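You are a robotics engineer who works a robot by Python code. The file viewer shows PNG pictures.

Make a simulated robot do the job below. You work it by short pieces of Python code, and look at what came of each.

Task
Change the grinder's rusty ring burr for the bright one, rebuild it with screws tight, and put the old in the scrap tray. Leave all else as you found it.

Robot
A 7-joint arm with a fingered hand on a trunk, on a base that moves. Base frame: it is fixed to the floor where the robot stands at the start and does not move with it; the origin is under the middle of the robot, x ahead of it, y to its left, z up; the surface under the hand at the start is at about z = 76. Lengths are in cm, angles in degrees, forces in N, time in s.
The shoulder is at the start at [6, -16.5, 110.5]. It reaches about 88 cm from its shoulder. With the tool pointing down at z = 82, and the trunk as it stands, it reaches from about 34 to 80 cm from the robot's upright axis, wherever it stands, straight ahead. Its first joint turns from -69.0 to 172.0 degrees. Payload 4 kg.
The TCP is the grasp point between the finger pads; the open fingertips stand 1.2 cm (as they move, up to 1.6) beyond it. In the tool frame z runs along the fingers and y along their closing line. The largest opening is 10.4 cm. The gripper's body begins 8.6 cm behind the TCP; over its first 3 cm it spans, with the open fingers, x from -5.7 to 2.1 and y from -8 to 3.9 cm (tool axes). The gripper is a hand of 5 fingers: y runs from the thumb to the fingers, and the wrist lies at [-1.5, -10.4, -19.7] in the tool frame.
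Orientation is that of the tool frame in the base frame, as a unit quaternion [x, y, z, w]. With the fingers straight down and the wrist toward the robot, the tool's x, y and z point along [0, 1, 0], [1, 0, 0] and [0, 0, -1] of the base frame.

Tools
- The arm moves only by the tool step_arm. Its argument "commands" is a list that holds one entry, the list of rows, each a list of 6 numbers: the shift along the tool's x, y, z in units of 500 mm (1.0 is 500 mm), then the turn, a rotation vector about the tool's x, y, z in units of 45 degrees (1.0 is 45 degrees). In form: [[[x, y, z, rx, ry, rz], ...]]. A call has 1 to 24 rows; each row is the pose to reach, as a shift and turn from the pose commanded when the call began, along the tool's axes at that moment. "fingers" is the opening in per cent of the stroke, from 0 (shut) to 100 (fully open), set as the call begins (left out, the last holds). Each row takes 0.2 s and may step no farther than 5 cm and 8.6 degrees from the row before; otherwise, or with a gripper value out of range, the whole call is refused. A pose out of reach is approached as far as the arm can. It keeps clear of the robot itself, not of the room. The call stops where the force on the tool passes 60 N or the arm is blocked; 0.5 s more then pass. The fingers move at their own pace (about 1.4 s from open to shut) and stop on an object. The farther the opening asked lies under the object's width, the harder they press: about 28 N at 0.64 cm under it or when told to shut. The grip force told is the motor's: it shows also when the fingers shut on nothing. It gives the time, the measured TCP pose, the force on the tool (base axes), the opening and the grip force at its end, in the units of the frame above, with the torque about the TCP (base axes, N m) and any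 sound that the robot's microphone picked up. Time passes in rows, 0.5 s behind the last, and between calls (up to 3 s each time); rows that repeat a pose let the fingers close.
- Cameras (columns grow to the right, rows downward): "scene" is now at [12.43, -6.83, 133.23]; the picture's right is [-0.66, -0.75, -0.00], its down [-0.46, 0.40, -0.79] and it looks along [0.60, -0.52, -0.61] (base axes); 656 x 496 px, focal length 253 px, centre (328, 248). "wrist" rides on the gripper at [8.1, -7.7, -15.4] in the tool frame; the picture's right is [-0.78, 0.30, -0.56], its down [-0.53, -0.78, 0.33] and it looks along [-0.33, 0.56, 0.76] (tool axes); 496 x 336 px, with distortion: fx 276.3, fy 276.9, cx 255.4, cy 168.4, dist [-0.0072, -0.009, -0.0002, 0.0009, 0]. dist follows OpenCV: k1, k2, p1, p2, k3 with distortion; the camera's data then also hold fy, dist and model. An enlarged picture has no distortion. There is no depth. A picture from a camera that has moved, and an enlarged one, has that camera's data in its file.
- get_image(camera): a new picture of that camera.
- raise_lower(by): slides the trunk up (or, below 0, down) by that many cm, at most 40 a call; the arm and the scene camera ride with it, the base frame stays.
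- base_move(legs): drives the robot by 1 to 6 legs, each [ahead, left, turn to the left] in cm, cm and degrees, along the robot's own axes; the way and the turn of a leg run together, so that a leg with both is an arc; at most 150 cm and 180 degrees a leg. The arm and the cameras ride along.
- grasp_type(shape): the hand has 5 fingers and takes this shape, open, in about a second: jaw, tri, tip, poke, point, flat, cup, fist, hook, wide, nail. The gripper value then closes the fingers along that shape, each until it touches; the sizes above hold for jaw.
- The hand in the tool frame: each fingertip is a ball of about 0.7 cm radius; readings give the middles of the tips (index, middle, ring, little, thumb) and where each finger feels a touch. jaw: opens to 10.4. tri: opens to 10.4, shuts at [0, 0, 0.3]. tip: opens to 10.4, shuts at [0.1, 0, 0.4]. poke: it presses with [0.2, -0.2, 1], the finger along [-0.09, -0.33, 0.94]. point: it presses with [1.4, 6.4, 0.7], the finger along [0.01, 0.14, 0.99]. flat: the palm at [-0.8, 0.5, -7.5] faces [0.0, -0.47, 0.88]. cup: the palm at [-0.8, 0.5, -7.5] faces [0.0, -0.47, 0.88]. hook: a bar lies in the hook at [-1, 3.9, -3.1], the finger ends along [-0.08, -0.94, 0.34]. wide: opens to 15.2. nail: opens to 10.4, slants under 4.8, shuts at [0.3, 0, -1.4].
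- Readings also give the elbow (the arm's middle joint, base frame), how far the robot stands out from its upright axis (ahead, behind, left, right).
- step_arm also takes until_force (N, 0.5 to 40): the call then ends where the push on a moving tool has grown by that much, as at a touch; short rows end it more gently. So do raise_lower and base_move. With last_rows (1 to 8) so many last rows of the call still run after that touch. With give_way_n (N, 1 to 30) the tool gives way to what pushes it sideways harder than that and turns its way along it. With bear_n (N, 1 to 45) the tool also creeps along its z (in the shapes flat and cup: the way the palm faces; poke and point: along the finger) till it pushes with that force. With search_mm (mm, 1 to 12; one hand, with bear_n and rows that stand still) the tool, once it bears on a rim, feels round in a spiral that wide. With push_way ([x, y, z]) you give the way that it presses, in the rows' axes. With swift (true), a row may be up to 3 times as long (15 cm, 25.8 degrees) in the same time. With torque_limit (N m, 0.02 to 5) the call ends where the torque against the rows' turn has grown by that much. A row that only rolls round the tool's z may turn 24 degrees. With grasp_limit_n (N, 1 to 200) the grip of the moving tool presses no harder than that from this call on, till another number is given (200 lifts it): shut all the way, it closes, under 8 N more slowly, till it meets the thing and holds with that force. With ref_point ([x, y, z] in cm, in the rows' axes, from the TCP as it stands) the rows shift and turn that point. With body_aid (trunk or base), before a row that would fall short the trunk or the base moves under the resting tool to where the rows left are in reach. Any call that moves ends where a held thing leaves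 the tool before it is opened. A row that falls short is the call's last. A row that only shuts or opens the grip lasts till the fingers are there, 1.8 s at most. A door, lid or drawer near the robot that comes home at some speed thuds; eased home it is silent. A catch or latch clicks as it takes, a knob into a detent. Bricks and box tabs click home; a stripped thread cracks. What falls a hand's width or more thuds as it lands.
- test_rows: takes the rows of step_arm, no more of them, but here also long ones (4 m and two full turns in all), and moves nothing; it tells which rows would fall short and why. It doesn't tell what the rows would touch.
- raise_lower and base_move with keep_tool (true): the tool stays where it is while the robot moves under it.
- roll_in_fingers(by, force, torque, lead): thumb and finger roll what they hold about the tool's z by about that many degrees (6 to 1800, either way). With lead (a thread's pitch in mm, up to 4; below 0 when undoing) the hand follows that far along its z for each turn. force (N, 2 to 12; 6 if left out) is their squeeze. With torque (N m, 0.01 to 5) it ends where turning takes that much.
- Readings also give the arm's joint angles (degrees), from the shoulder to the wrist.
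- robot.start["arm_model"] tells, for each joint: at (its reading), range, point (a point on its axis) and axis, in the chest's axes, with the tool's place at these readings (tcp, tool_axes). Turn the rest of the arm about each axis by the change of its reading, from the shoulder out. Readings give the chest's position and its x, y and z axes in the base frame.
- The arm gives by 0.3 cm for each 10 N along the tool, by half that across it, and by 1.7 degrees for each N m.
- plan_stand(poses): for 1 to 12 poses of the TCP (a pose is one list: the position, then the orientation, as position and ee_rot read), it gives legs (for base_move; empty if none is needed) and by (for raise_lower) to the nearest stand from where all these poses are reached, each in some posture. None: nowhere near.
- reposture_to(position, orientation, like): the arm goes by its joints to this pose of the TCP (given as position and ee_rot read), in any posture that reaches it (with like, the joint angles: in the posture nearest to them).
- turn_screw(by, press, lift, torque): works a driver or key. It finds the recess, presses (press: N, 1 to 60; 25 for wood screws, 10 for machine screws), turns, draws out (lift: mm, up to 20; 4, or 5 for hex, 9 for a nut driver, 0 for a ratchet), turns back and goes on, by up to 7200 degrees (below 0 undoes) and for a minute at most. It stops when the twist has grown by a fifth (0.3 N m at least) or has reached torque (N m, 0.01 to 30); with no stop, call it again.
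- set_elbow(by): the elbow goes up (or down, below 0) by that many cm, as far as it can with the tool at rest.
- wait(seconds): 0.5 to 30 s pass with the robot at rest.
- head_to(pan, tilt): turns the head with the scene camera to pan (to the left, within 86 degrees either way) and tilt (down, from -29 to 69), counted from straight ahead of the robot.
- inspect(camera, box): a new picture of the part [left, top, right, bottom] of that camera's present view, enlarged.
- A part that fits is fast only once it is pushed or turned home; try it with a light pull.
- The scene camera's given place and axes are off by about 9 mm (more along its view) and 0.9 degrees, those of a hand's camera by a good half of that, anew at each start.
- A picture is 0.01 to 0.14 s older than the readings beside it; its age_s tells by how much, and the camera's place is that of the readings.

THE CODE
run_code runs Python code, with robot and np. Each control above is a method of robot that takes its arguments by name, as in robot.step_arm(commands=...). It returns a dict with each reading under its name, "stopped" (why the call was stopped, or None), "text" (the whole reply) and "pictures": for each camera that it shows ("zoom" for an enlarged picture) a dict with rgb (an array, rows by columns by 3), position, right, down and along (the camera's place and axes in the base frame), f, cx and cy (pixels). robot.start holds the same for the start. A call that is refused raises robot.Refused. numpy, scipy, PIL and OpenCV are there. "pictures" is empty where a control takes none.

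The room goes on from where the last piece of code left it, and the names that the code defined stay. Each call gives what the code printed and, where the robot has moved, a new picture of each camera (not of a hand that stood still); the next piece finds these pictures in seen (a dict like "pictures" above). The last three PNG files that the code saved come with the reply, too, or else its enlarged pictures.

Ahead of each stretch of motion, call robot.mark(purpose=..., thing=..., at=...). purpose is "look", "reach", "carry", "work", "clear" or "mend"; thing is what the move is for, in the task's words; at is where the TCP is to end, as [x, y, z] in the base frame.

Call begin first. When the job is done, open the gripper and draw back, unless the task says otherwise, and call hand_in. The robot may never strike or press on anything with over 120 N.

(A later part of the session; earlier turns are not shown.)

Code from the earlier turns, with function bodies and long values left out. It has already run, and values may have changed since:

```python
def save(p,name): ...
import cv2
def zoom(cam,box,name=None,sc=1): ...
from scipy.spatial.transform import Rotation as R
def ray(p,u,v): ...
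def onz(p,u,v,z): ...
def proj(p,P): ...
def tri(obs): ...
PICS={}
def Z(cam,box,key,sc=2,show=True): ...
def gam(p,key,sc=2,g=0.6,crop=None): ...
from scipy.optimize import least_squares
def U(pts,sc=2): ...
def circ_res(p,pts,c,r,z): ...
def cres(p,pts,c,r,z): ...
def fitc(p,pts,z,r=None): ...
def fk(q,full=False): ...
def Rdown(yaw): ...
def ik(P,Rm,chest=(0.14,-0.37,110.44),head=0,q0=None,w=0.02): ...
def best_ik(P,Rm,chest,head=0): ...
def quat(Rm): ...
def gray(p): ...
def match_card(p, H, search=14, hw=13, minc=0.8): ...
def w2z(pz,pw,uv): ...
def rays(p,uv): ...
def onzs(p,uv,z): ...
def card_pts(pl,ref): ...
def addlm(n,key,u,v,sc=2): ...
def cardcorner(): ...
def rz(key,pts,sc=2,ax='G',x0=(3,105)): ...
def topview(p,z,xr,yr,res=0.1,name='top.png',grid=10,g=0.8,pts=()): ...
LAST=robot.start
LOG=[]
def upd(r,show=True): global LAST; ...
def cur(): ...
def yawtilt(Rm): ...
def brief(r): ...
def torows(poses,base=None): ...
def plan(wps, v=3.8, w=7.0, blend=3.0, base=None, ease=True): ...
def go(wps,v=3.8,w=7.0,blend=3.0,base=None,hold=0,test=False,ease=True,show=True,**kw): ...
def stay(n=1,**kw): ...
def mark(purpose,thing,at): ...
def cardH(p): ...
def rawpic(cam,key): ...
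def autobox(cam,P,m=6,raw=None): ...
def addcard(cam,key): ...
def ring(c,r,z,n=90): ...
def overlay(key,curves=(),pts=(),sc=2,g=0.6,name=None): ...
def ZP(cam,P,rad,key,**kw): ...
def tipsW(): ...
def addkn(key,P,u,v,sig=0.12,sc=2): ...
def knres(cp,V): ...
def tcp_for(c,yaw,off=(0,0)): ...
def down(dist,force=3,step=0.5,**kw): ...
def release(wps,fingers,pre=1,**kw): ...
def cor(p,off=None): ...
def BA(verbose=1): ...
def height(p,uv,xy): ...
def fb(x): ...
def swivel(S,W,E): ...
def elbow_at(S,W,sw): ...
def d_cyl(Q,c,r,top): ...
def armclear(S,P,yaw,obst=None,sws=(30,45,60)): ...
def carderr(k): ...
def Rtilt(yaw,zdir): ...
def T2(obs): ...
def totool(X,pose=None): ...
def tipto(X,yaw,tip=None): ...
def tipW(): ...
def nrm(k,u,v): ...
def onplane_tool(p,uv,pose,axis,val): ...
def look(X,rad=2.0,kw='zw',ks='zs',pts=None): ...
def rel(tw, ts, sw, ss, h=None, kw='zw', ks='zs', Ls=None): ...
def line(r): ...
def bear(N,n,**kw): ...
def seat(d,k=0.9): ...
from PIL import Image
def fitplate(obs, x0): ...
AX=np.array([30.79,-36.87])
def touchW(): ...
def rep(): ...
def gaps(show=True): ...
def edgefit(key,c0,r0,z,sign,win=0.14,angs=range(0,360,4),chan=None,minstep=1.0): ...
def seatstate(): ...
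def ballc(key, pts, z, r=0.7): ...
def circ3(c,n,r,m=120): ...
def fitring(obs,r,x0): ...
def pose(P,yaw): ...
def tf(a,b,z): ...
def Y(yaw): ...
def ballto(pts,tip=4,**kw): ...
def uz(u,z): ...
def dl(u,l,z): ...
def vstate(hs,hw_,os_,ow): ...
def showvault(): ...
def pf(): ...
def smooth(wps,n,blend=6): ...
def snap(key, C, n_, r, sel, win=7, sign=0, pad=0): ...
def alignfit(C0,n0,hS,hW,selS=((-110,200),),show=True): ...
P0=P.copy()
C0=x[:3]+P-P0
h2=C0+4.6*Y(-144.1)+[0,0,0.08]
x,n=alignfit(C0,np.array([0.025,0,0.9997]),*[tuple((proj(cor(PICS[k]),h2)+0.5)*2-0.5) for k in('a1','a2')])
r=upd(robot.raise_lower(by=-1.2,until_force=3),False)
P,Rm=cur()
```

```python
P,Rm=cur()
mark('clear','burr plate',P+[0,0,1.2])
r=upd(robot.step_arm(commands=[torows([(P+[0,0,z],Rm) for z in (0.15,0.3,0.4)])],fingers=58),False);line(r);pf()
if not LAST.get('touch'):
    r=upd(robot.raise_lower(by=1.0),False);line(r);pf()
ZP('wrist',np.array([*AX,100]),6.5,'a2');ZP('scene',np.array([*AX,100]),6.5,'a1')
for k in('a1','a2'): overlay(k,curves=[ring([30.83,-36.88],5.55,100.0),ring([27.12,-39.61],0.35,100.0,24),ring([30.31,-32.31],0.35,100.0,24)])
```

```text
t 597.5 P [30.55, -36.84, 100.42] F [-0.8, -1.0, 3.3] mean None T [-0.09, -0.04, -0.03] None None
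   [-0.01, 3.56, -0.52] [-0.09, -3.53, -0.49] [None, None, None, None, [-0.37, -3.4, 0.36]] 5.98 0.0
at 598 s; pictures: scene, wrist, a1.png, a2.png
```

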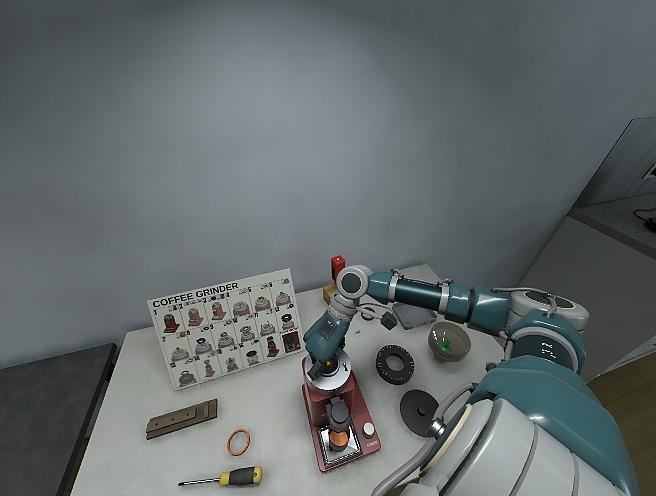

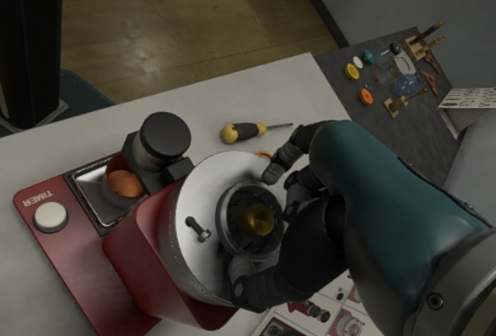

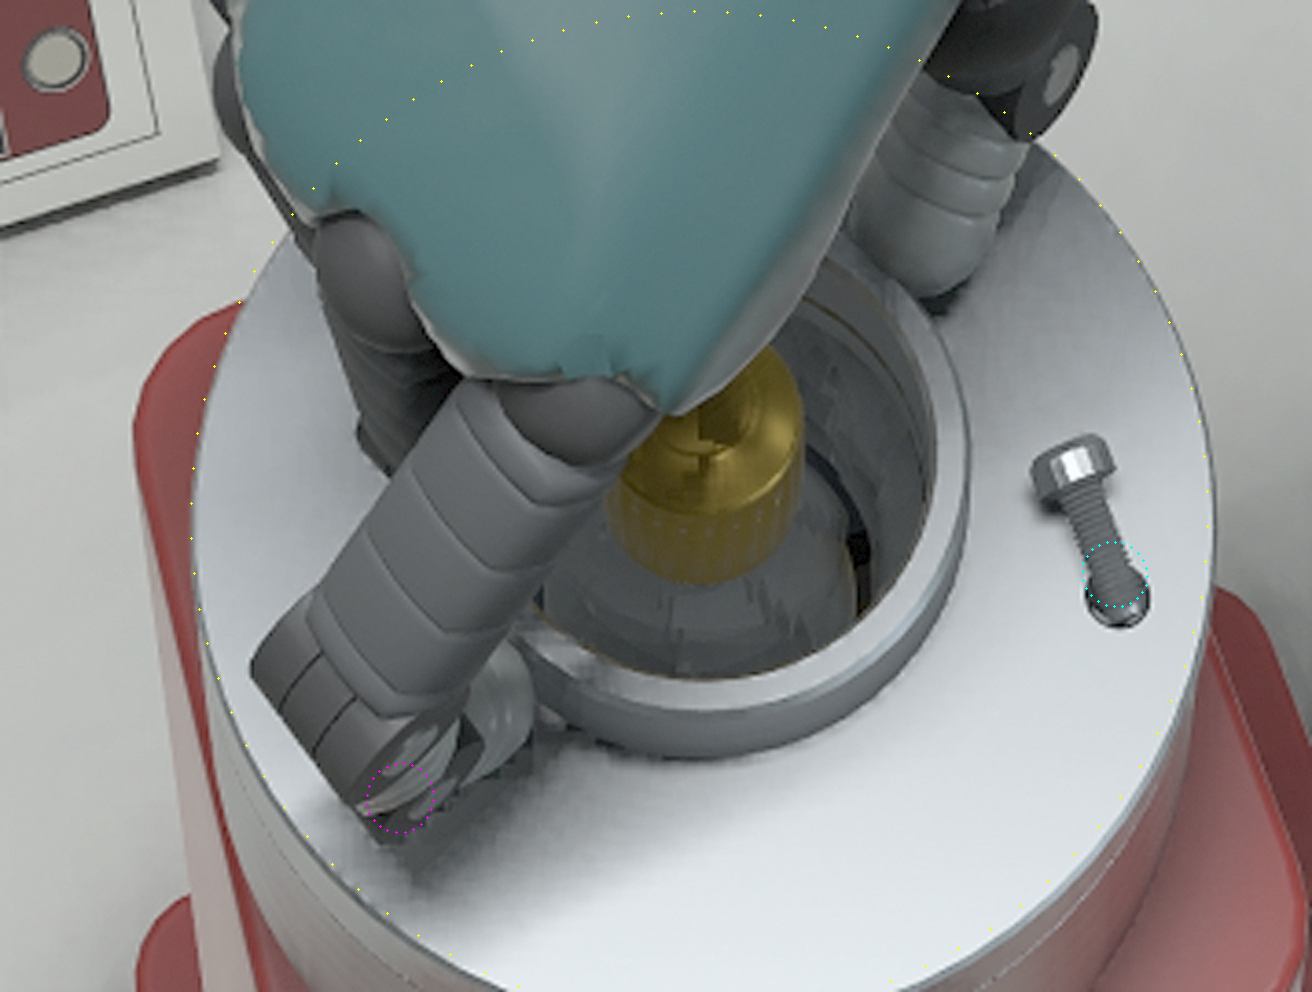

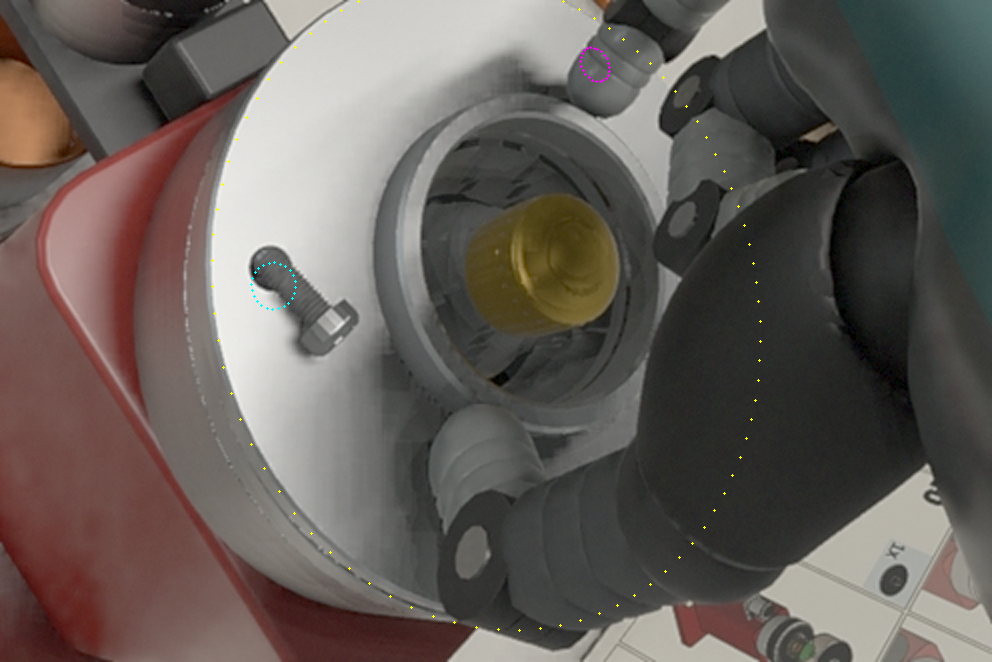

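```python
def platepose(h2uv=None,h3uv=None,sel=((15,85),(115,275)),key='a1'):
    A0=np.array([30.83,-36.88,100.0]);up=np.array([0,0,1.]);p=cor(PICS[key])
    def rc(pts,z):
        Q=onzs(p,U(pts),z)[:,:2];s=least_squares(lambda x:np.linalg.norm(Q-x[:2],axis=1)-x[2],[*A0[:2],3],loss='cauchy',f_scale=0.02);return s.x
    a=rc(snap(key,A0,up,5.55,sel,win=12,sign=-1),100.0);b=rc(snap(key,A0+up,up,2.44,[(115,270)],win=12,sign=1),101.0)
    print('rim',a.round(3),'boss',b.round(3))
    for uv,t in ((h2uv,[27.11,-39.60]),(h3uv,[30.31,-32.30])):
        if uv is not None:
            Q=onzs(p,U([uv]),100.0)[0][:2];v=Q-a[:2];print(' hole',Q.round(3),'off',(Q-t).round(3),'ang',np.degrees(np.arctan2(v[1],v[0])).round(1))
    return a
platepose((1118,596))
ZP('scene',np.array([27.1,-39.6,100]),1.5,'a3');overlay('a3',curves=[ring([27.11,-39.60],0.35,100.0,24),ring([27.11,-39.60],0.275,99.55,24)])
```

```text
rim [ 30.72 -36.84   5.54] boss [ 30.71 -36.85   2.52]
 hole [ 26.92 -39.47] off [-0.19  0.13] ang -145.3
at 598 s; pictures: a3.png
```

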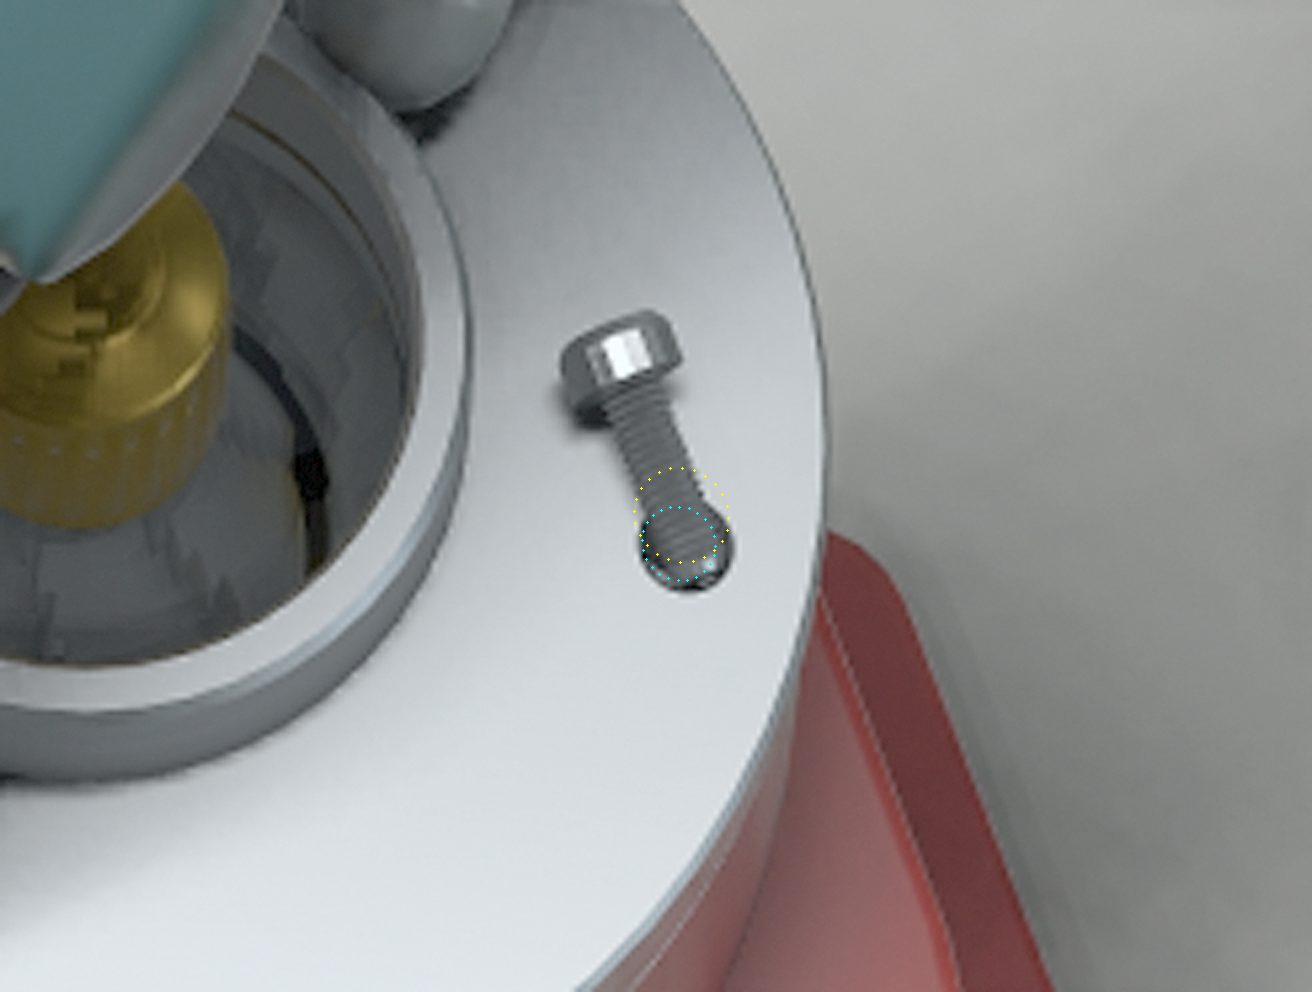

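```python
P,Rm=cur()
mark('mend','burr plate',P+[0.2,-0.03,0])
r=upd(robot.step_arm(commands=[torows([(P+[0.1,-0.015,-0.02],Rm),(P+[0.2,-0.03,-0.03],Rm)])]),False);line(r);pf()
ZP('scene',np.array([*AX,100]),6.5,'a1');overlay('a1',curves=[ring([30.83,-36.88],5.55,100.0),ring([27.11,-39.60],0.35,100.0,24),ring([30.31,-32.31],0.35,100.0,24)])
platepose()
ZP('scene',np.array([27.1,-39.6,100]),1.5,'a3');overlay('a3',curves=[ring([27.11,-39.60],0.35,100.0,24)])
```

```text
t 598.4 P [30.75, -36.79, 100.5] F [-0.7, 0.2, 3.2] mean None T [-0.08, -0.03, -0.06] None None
   [-0.01, 3.56, -0.52] [0.0, -3.79, -0.51] [None, None, None, None, [-0.31, -3.49, 0.41]] 5.99 0.0
rim [ 30.71 -36.84   5.54] boss [ 30.71 -36.85   2.52]
at 598 s; pictures: scene, wrist, a1.png, a3.png
```

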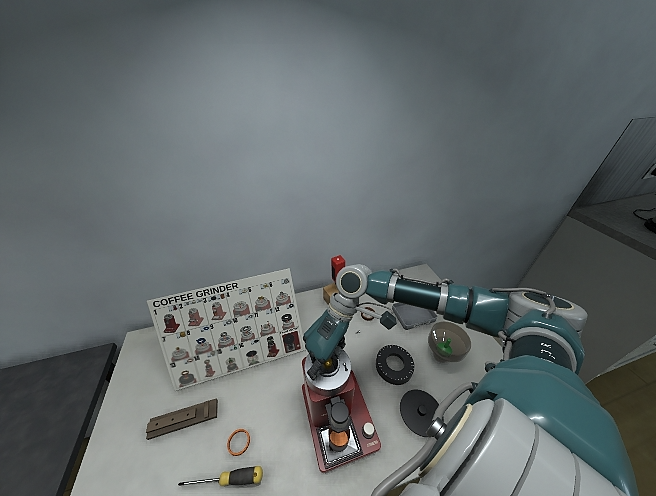

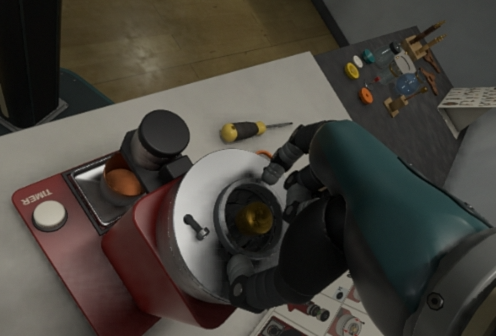

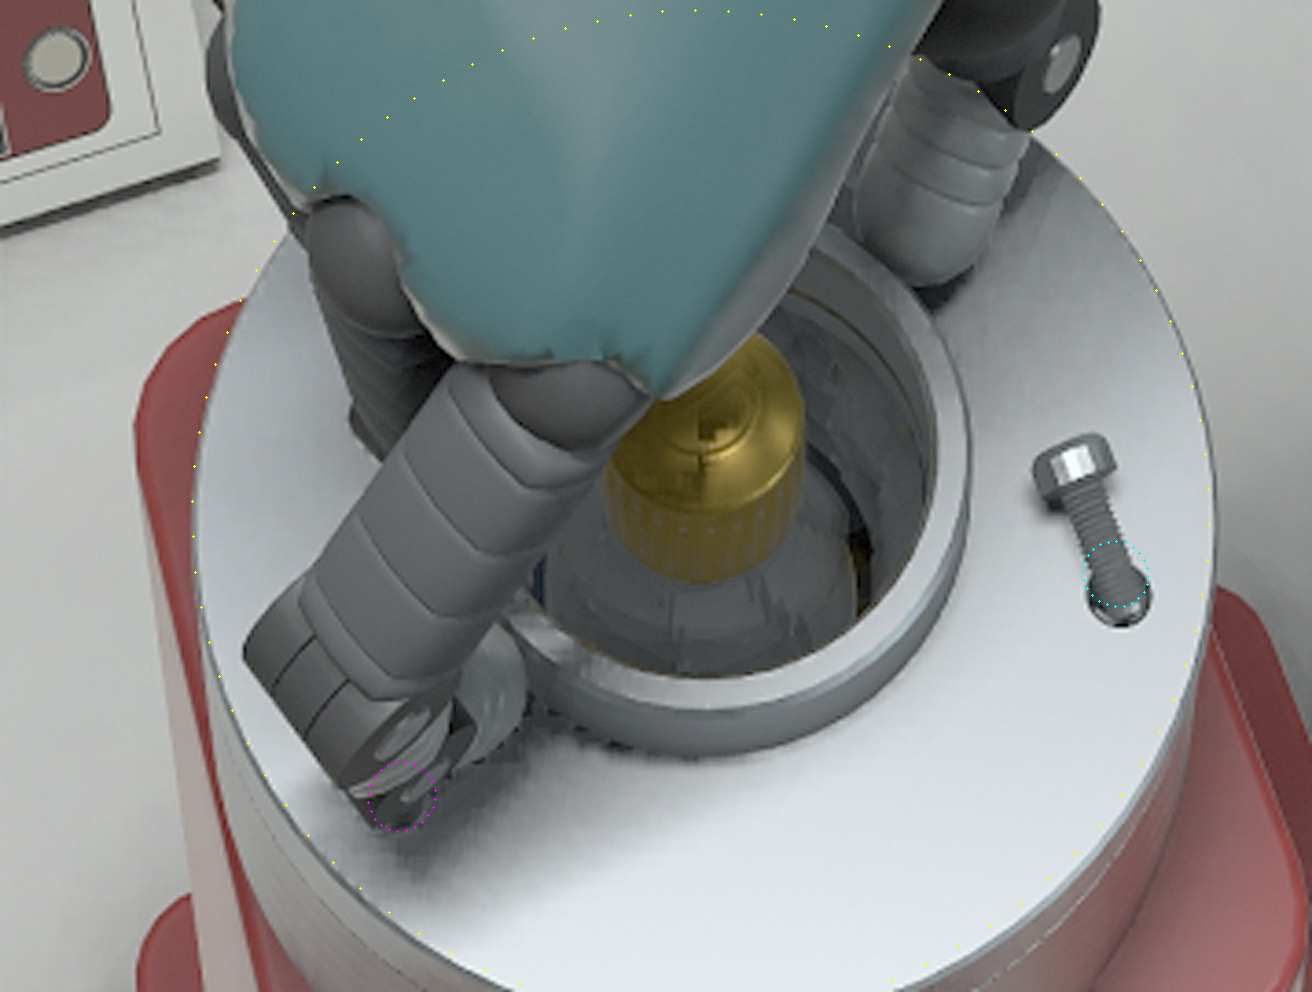

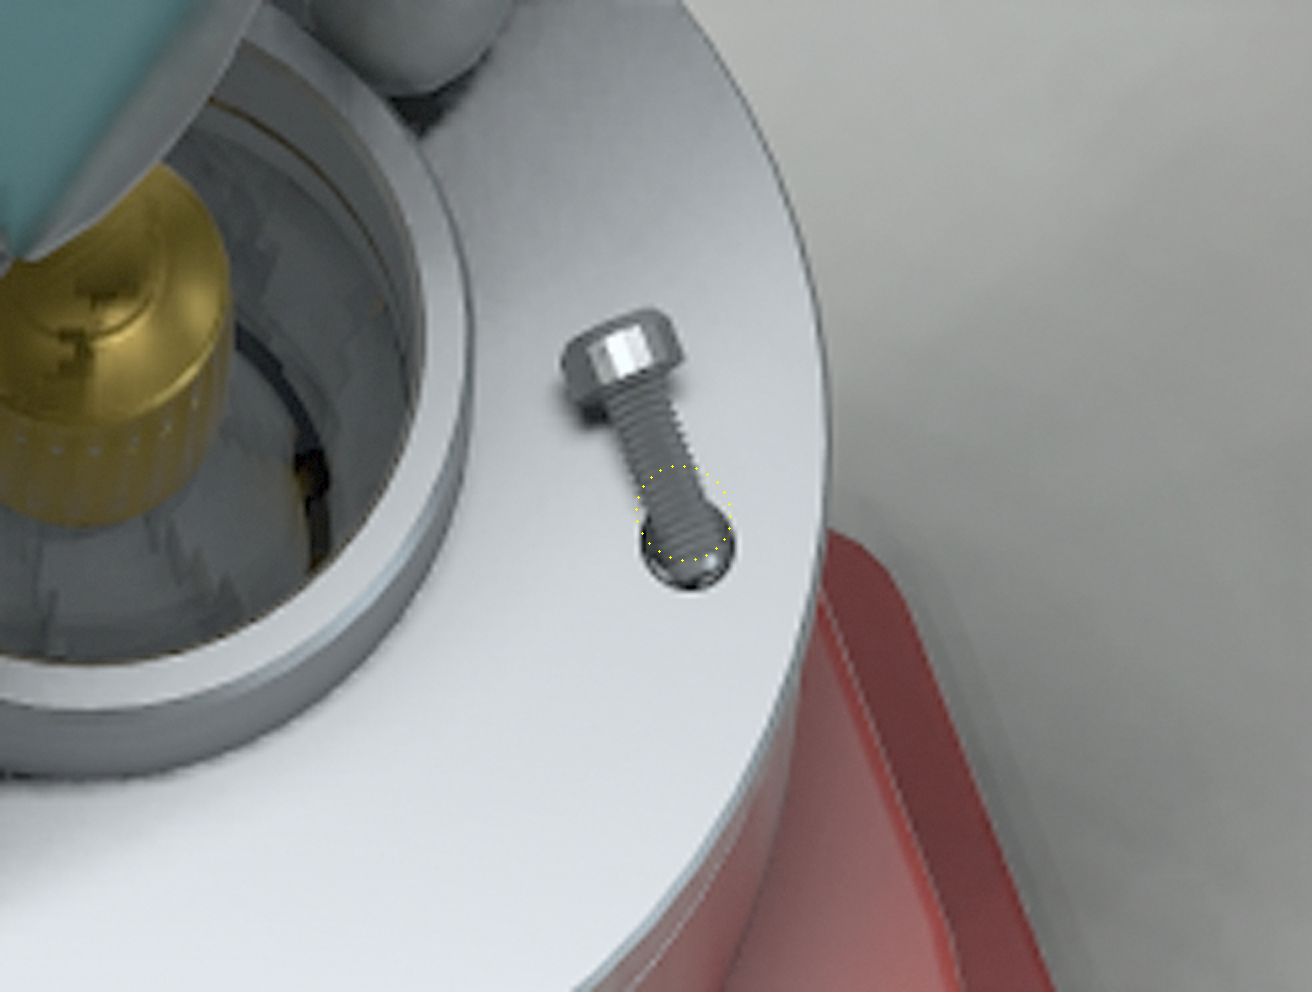

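```python
def Rins(yaw,t): return Rdown(yaw)@R.from_rotvec([0,-np.radians(t),0]).as_matrix()
PIN=np.array([0.3,0,-1.05])
H2=np.array([27.11,-39.60,100.0]);H3=np.array([30.31,-32.30,100.0]);H1=np.array([35.04,-38.72,100.0])
def trypath(ps):
    t=robot.test_rows(commands=[torows(ps)]);return t['text'].split('\nfingertips')[0]
for H,yaws in ((H2,(126,100,70,36)),(H3,(6,36,-20))):
    for yw in yaws:
        for t in (55,70,85):
            Rm=Rins(yw,t);G=H+[0,0,1.6]-Rm@PIN
            print(H[:2],yw,t,trypath([(G+[0,0,3],Rdown(yw)),(G+[0,0,2],Rins(yw,t/2)),(G,Rm)])[:200])
```

```text
[ 27.11 -39.6 ] 126 55 every row is in reach
[ 27.11 -39.6 ] 126 70 every row is in reach
[ 27.11 -39.6 ] 126 85 would fall short: row 3 (row 3: joint 6, 7 at its end (1 is at the shoulder); short by 0.3 cm and 3.0 degrees; another posture of the arm reaches the last pose; with body_aid the robot looks for a pla
[ 27.11 -39.6 ] 100 55 every row is in reach
[ 27.11 -39.6 ] 100 70 every row is in reach
[ 27.11 -39.6 ] 100 85 every row is in reach
[ 27.11 -39.6 ] 70 55 every row is in reach
[ 27.11 -39.6 ] 70 70 every row is in reach
[ 27.11 -39.6 ] 70 85 every row is in reach
[ 27.11 -39.6 ] 36 55 would fall short: row 3 (row 3: joint 4 at its end (1 is at the shoulder); short by 1.8 cm and 28.0 degrees; another posture of the arm reaches the last pose; with body_aid the robot looks for a place
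[ 27.11 -39.6 ] 36 70 would fall short: row 2, 3 (row 2: joint 4 at its end (1 is at the shoulder); short by 0.2 cm and 7.0 degrees; another posture of the arm reaches the last pose; with body_aid the robot looks for a pla
[ 27.11 -39.6 ] 36 85 would fall short: row 2, 3 (row 2: joint 4 at its end (1 is at the shoulder); short by 0.4 cm and 19.0 degrees; another posture of the arm reaches the last pose; with body_aid the robot looks for a pl
[ 30.31 -32.3 ] 6 55 would fall short: row 2, 3 (row 2: joint 4 at its end (1 is at the shoulder); short by 0.9 cm and 28.0 degrees; another posture of the arm reaches the last pose; with body_aid the robot looks for a pl
[ 30.31 -32.3 ] 6 70 would fall short: row 2, 3 (row 2: joint 4 at its end (1 is at the shoulder); short by 0.9 cm and 37.0 degrees; another posture of the arm reaches the last pose; with body_aid the robot looks for a pl
[ 30.31 -32.3 ] 6 85 would fall short: row 2, 3 (row 2: joint 4 at its end (1 is at the shoulder); short by 0.9 cm and 46.0 degrees; another posture of the arm reaches the last pose; with body_aid the robot looks for a pl
[ 30.31 -32.3 ] 36 55 would fall short: row 2, 3 (row 2: joint 4 at its end (1 is at the shoulder); short by 0.2 cm and 7.0 degrees; another posture of the arm reaches the last pose; with body_aid the robot looks for a pla
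[ 30.31 -32.3 ] 36 70 would fall short: row 2, 3 (row 2: joint 4 at its end (1 is at the shoulder); short by 0.3 cm and 15.0 degrees; another posture of the arm reaches the last pose; with body_aid the robot looks for a pl
[ 30.31 -32.3 ] 36 85 would fall short: row 2, 3 (row 2: joint 4 at its end (1 is at the shoulder); short by 0.5 cm and 25.0 degrees; another posture of the arm reaches the last pose; with body_aid the robot looks for a pl
[ 30.31 -32.3 ] -20 55 would fall short: row 1, 2 (row 1: joint 4 at its end (1 is at the shoulder); short by 1.0 cm and 18.0 degrees; another posture of the arm reaches the last pose; with body_aid the robot looks for a pl
[ 30.31 -32.3 ] -20 70 would fall short: row 1, 2 (row 1: joint 4 at its end (1 is at the shoulder); short by 1.1 cm and 22.0 degrees; another posture of the arm reaches the last pose; with body_aid the robot looks for a pl
[ 30.31 -32.3 ] -20 85 would fall short: row 1, 2 (row 1: joint 4 at its end (1 is at the shoulder); short by 1.2 cm and 23.0 degrees; another posture of the arm reaches the last pose; with body_aid the robot looks for a pl
at 598 s; pictures: scene, wrist
```

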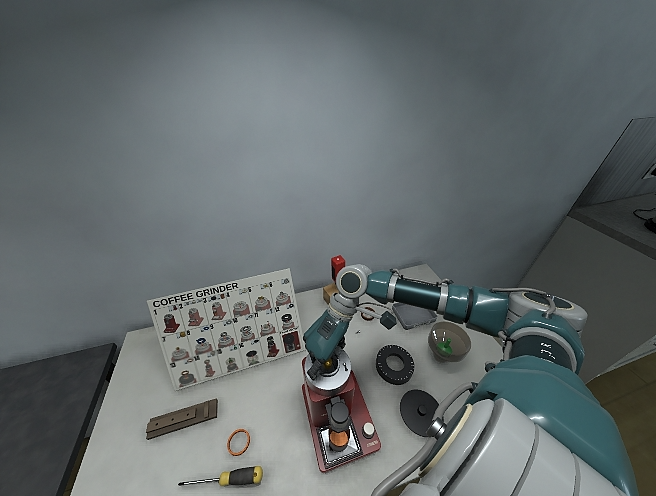

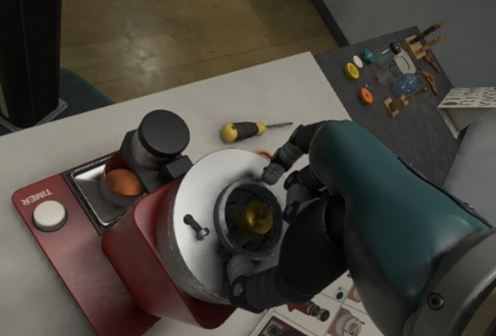

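```python
mark('clear','burr plate',cur()[0]+[0,0,2])
r=upd(robot.raise_lower(by=2.0),False);line(r);pf()
if not LAST.get('touch'):
    YW=124;Rm=Rdown(YW);h2=np.array([26.95,-39.5,100.0])
    G=h2+Rm[:,0]*0.3+[0,0,1.0]
    mark('reach','screw',G)
    P,_=cur()
    r=go([((P+G)/2*[1,1,0]+[0,0,102.6],110),(G+[0,0,1.2],YW),(G,YW)],v=1.4,w=7,blend=0.7,fingers=23)
    ZP('scene',np.array([*AX,100]),6.5,'a1');overlay('a1',curves=[ring([30.83,-36.88],5.55,100.0),ring([27.11,-39.60],0.35,100.0,24),ring([30.31,-32.31],0.35,100.0,24),ring(H1,0.35,100.0,24)])
    ZP('wrist',h2+[0,0,.8],3.5,'a2');overlay('a2',pts=list(tipsW()[[0,4]]))
```

```text
t 599.4 P [30.93, -36.8, 102.24] F [-0.2, -0.3, 0.3] mean None T [-0.01, -0.02, 0.02] None None
   [-0.06, 3.74, -0.51] [0.0, -3.78, -0.62] None 6.0 0.0
t 601.4 P [26.58, -39.78, 101.08] yaw/tilt (np.float64(123.83), array([-0.15, -0.29])) F [0.5, 0.3, -0.2] T [0.03, -0.03, 0.0] w 2.42 ff 0.1 stop None
   tips [[0.27, 1.91, -1.37], [-0.88, -0.44, -4.69], [-2.51, -0.68, -5.46], [-3.61, -0.76, -6.15], [0.18, -2.01, -1.52]] q [3.6, 69.5, -21.2, 108.8, 100.9, -88.0, -101.8] elb [4.2, -58.96, 126.72] chest [-4.31, -11.39, 139.25]
    {"joints allow a turn about the tool's z of": [130.0, -110.0]}
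at 601 s; pictures: scene, wrist, a1.png, a2.png
```

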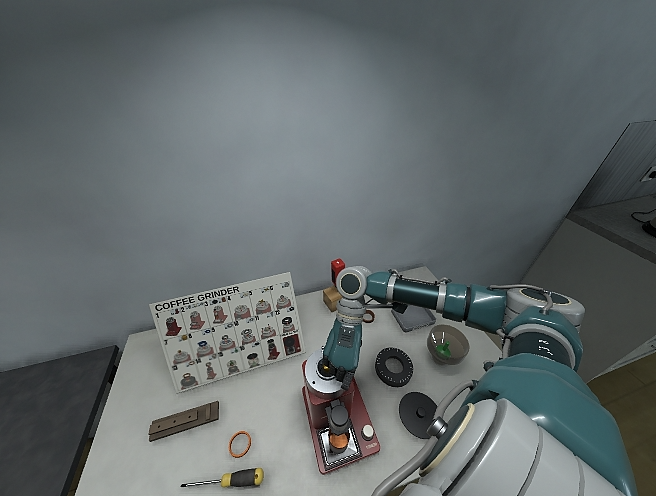

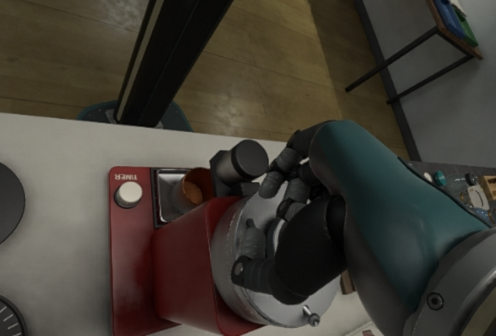

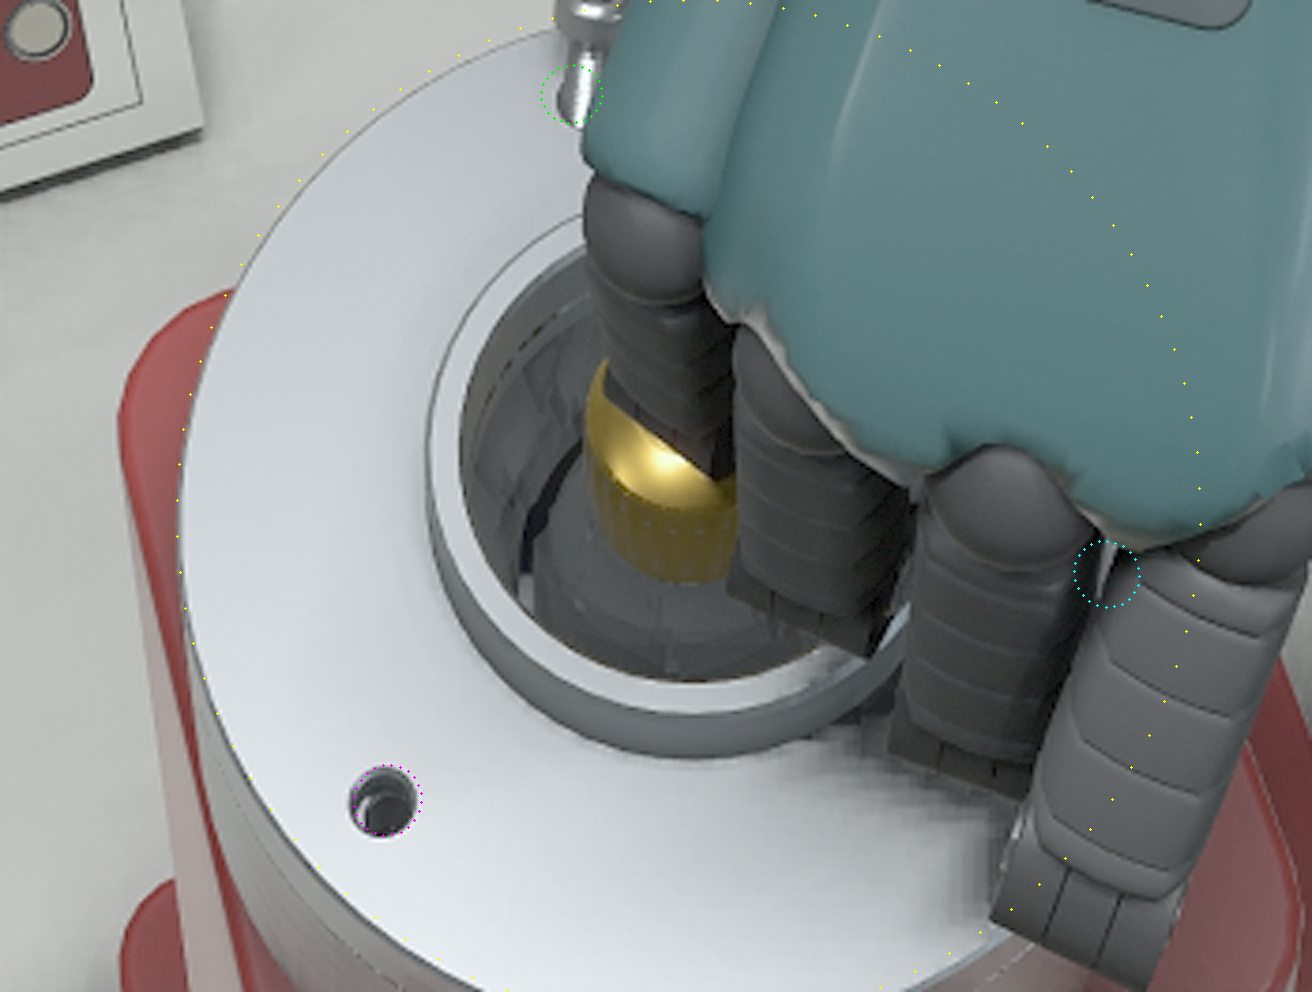

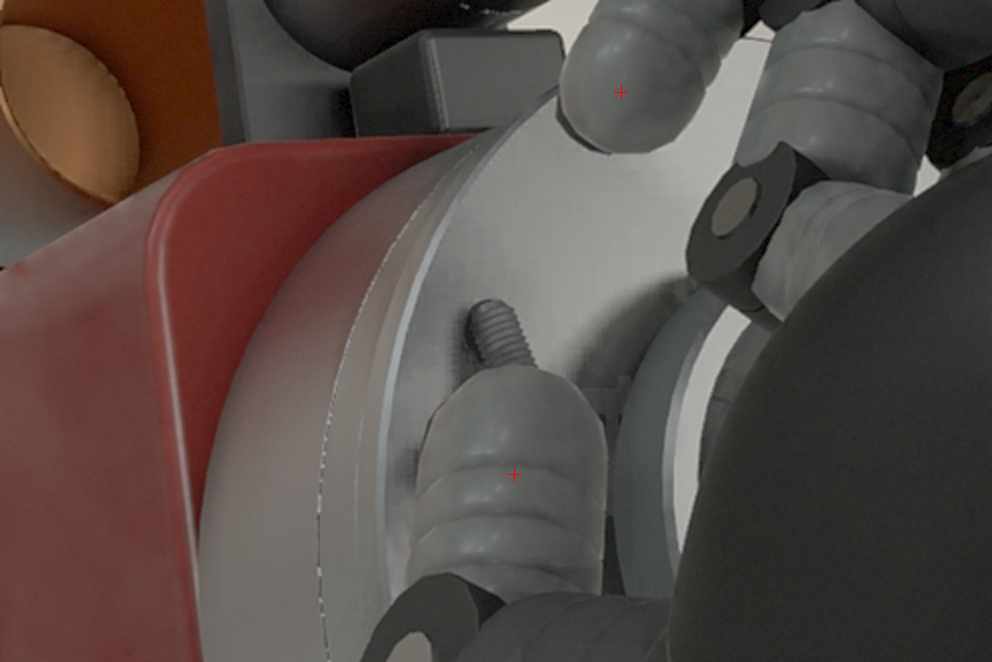

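```python
ZP('scene',H1+[0,0,0.7],1.6,'a1');overlay('a1',curves=[ring(H1,0.35,100.0,24)])
ZP('wrist',H1+[0,0,0.7],1.8,'a3');overlay('a3',curves=[ring(H1,0.35,100.0,24)])
ZP('scene',H3,1.2,'a4');overlay('a4',curves=[ring(H3,0.35,100.0,24),ring(H3,0.275,99.55,24)])
```

```text
at 601 s; pictures: a1.png, a3.png, a4.png
```

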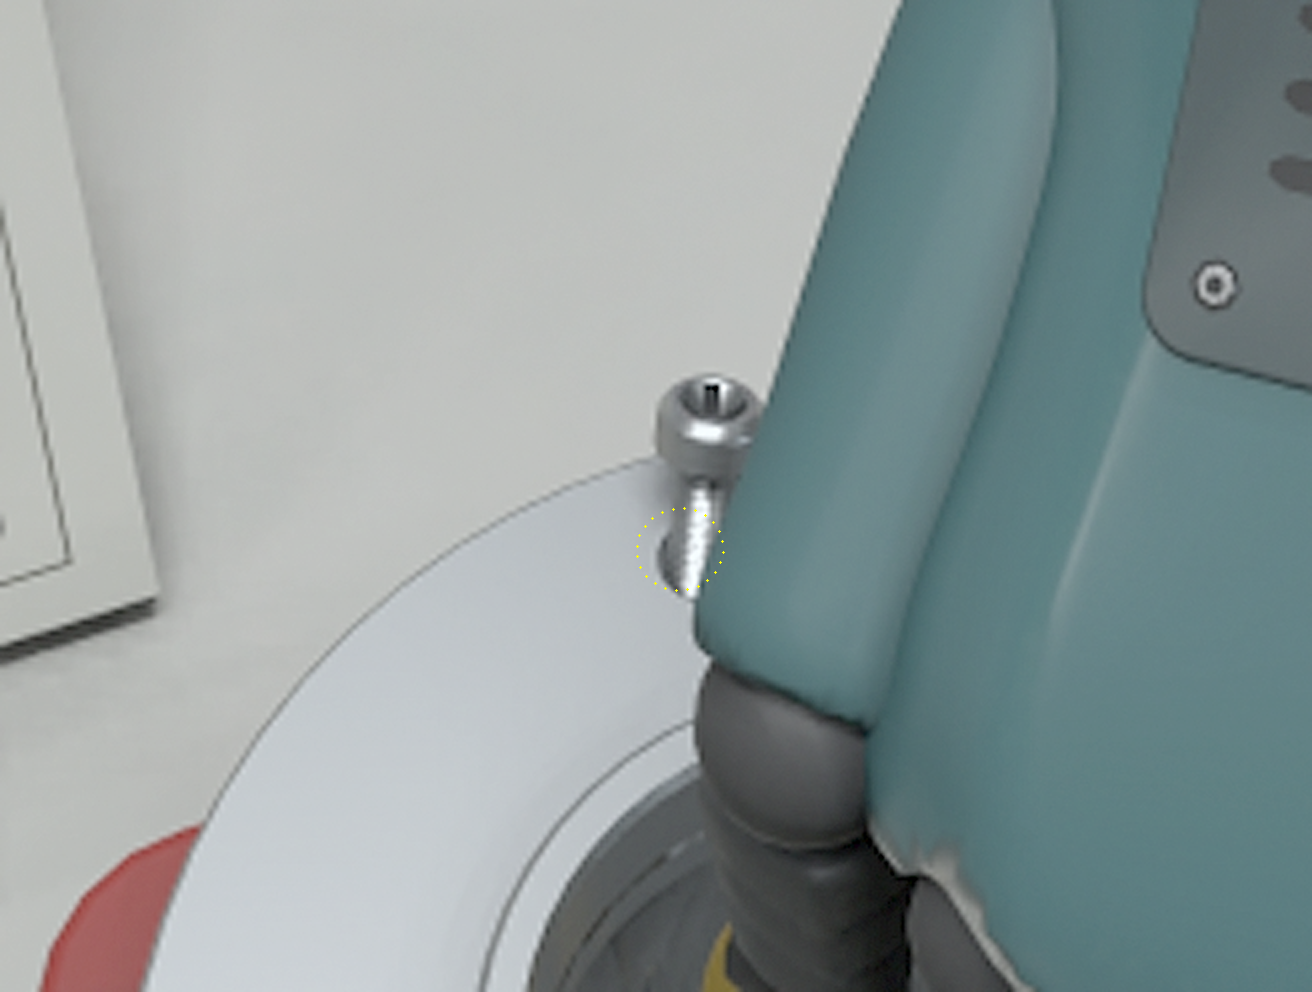

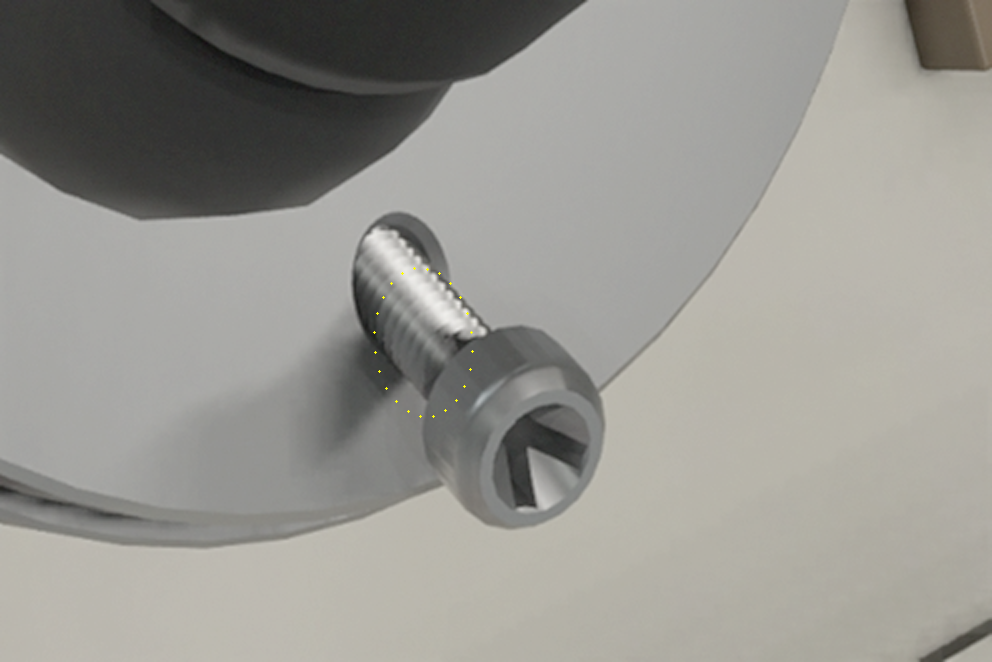

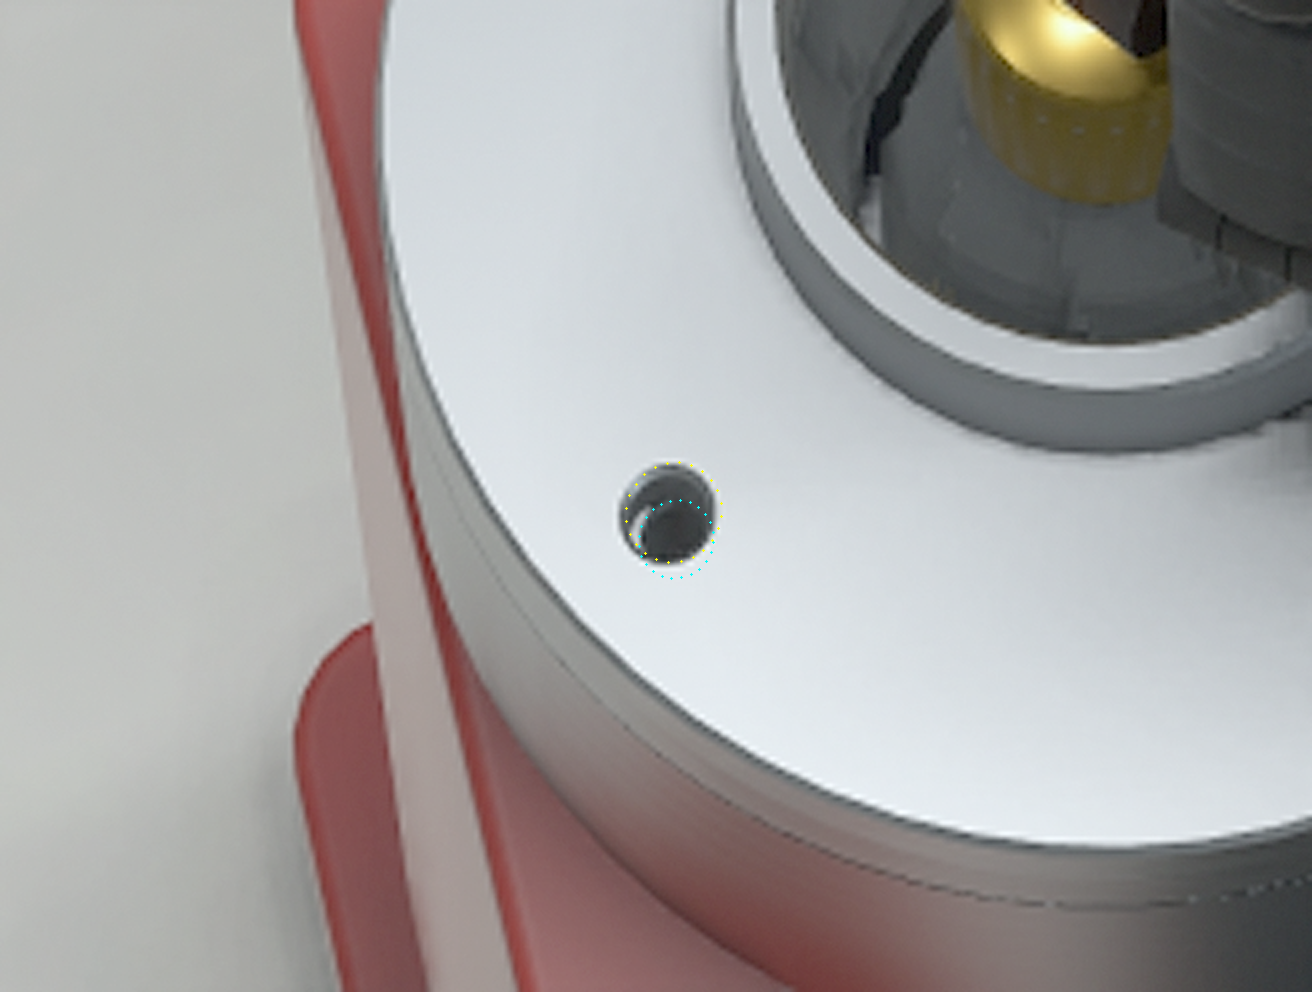

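```python
top,e=T2([('a1',711,402),('a3',540,458)]);print(top,e)
hh,e=T2([('a1',697,560),('a3',401,287)]);print(hh,e);v=top-hh;print(v,np.linalg.norm(v),np.degrees(np.arctan2(np.hypot(*v[:2]),v[2])),np.degrees(np.arctan2(v[1],v[0])))
ims=[]
for k in ['s17','s18','s19','s20','s1','s2','s3','zs_a','zs2','zt','zi','tb']:
    im=Image.fromarray(((np.asarray(PICS[k]['rgb'])/255.)**0.7*255).astype(np.uint8)).resize((400,300));ims.append(im)
W=Image.new('RGB',(1600,900))
for i,im in enumerate(ims): W.paste(im,(400*(i%4),300*(i//4)))
W.save('old.png')
for i,r in enumerate(LOG):
    if 150<r['clock']<400: print(i,r['clock'],r['position'],r['contact_force'],r['ft_torque'][2],r.get('heard'),[ (k,str(r[k])[:150]) for k in r if k.startswith(('turn','stopped in','the ')) ])
```

```text
[ 35.24 -39.27 101.2 ] [np.float64(0.06980685446300916), np.float64(0.06980685446301378)]
[ 34.77 -38.72 100.07] [np.float64(0.06415665346117347), np.float64(0.06415665346115937)]
[ 0.47 -0.55  1.13] 1.3408367378996264 32.61749240401512 -49.85613628095293
41 236.4 [30.01, -32.58, 117.12] [-0.2, 0.1, -2.6] -0.04 None [('turned', '0.0')]
42 237.7 [30.02, -32.46, 119.4] [-0.3, 0.5, -3.4] -0.02 None []
43 238.9 [30.41, -32.38, 117.98] [0.2, -0.2, -3.6] -0.01 None []
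44 242.3 [30.15, -32.37, 116.97] [-0.4, -0.8, 8.8] -0.02 None []
45 245.0 [30.17, -32.54, 117.55] [-0.8, 0.3, -3.5] -0.01 None []
46 248.2 [30.39, -32.23, 117.99] [-0.8, -0.8, -3.1] 0.01 None []
47 248.6 [30.11, -31.96, 118.03] [-0.3, -0.5, -2.6] -0.01 None []
48 340.3 [30.03, -32.21, 121.09] [0.1, -0.3, -3.7] 0.01 None [('turned', '0.0')]
49 343.7 [35.12, -38.6, 117.63] [0.1, 1.2, -4.0] 0.04 None []
50 345.2 [35.04, -38.58, 116.76] [0.6, 0.6, 1.4] -0.07 None []
51 346.7 [34.97, -38.59, 116.56] [-0.5, 0.3, 11.5] -0.03 None []
52 348.4 [34.94, -38.49, 116.71] [-0.3, 1.1, 13.0] -0.03 None []
53 349.8 [35.1, -38.42, 116.94] [-1.1, 0.2, 11.0] -0.01 None []
54 351.4 [35.11, -38.43, 116.93] [0.3, 0.4, 11.3] -0.03 None []
55 356.7 [35.06, -38.47, 117.05] [-0.4, -0.1, -2.1] 0.01 None []
56 357.6 [34.96, -38.57, 117.21] [-0.1, -0.7, -4.0] -0.01 None []
57 358.5 [34.92, -38.6, 117.23] [0.7, 0.8, -2.9] 0.0 None []
58 359.4 [34.97, -38.56, 117.3] [0.4, -0.5, -3.3] 0.03 None []
59 361.6 [27.18, -39.7, 117.86] [0.9, -0.3, -3.2] 0.03 None []
60 363.0 [27.37, -39.71, 116.76] [-0.5, 0.5, 2.5] -0.03 None []
61 370.9 [27.26, -39.59, 116.88] [-0.7, 0.2, 11.1] 0.01 None []
62 373.5 [27.42, -39.52, 120.12] [0.3, -0.3, -2.4] -0.01 None []
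63 378.3 [58.48, -66.59, 103.31] [-0.2, 0.4, -2.4] 0.0 None []
64 379.3 [58.38, -66.28, 101.81] [-0.5, -0.2, -3.1] -0.02 None []
65 385.5 [58.42, -66.29, 92.96] [-0.6, -0.3, -0.7] -0.02 None []
66 391.9 [30.93, -37.02, 105.08] [0.5, 0.1, -0.2] -0.01 None []
67 392.8 [30.93, -37.03, 105.08] [0.4, 0.5, 0.0] 0.0 None []
68 394.2 [31.06, -37.04, 102.15] [0.1, -0.4, -0.2] 0.01 None []
69 395.5 [30.88, -36.96, 101.27] [-0.1, 0.3, 2.7] -0.06 None [('stopped in row 4', "the force on the tool changed by as much as was asked; the commanded pose now lies on the row's line, as far along as the tool got")]
70 397.9 [30.96, -37.02, 101.32] [-0.5, 0.0, 3.4] -0.05 None []
71 399.6 [30.88, -37.06, 102.2] [0.0, 0.0, -1.2] -0.01 None []
at 601 s; pictures: old.png
```

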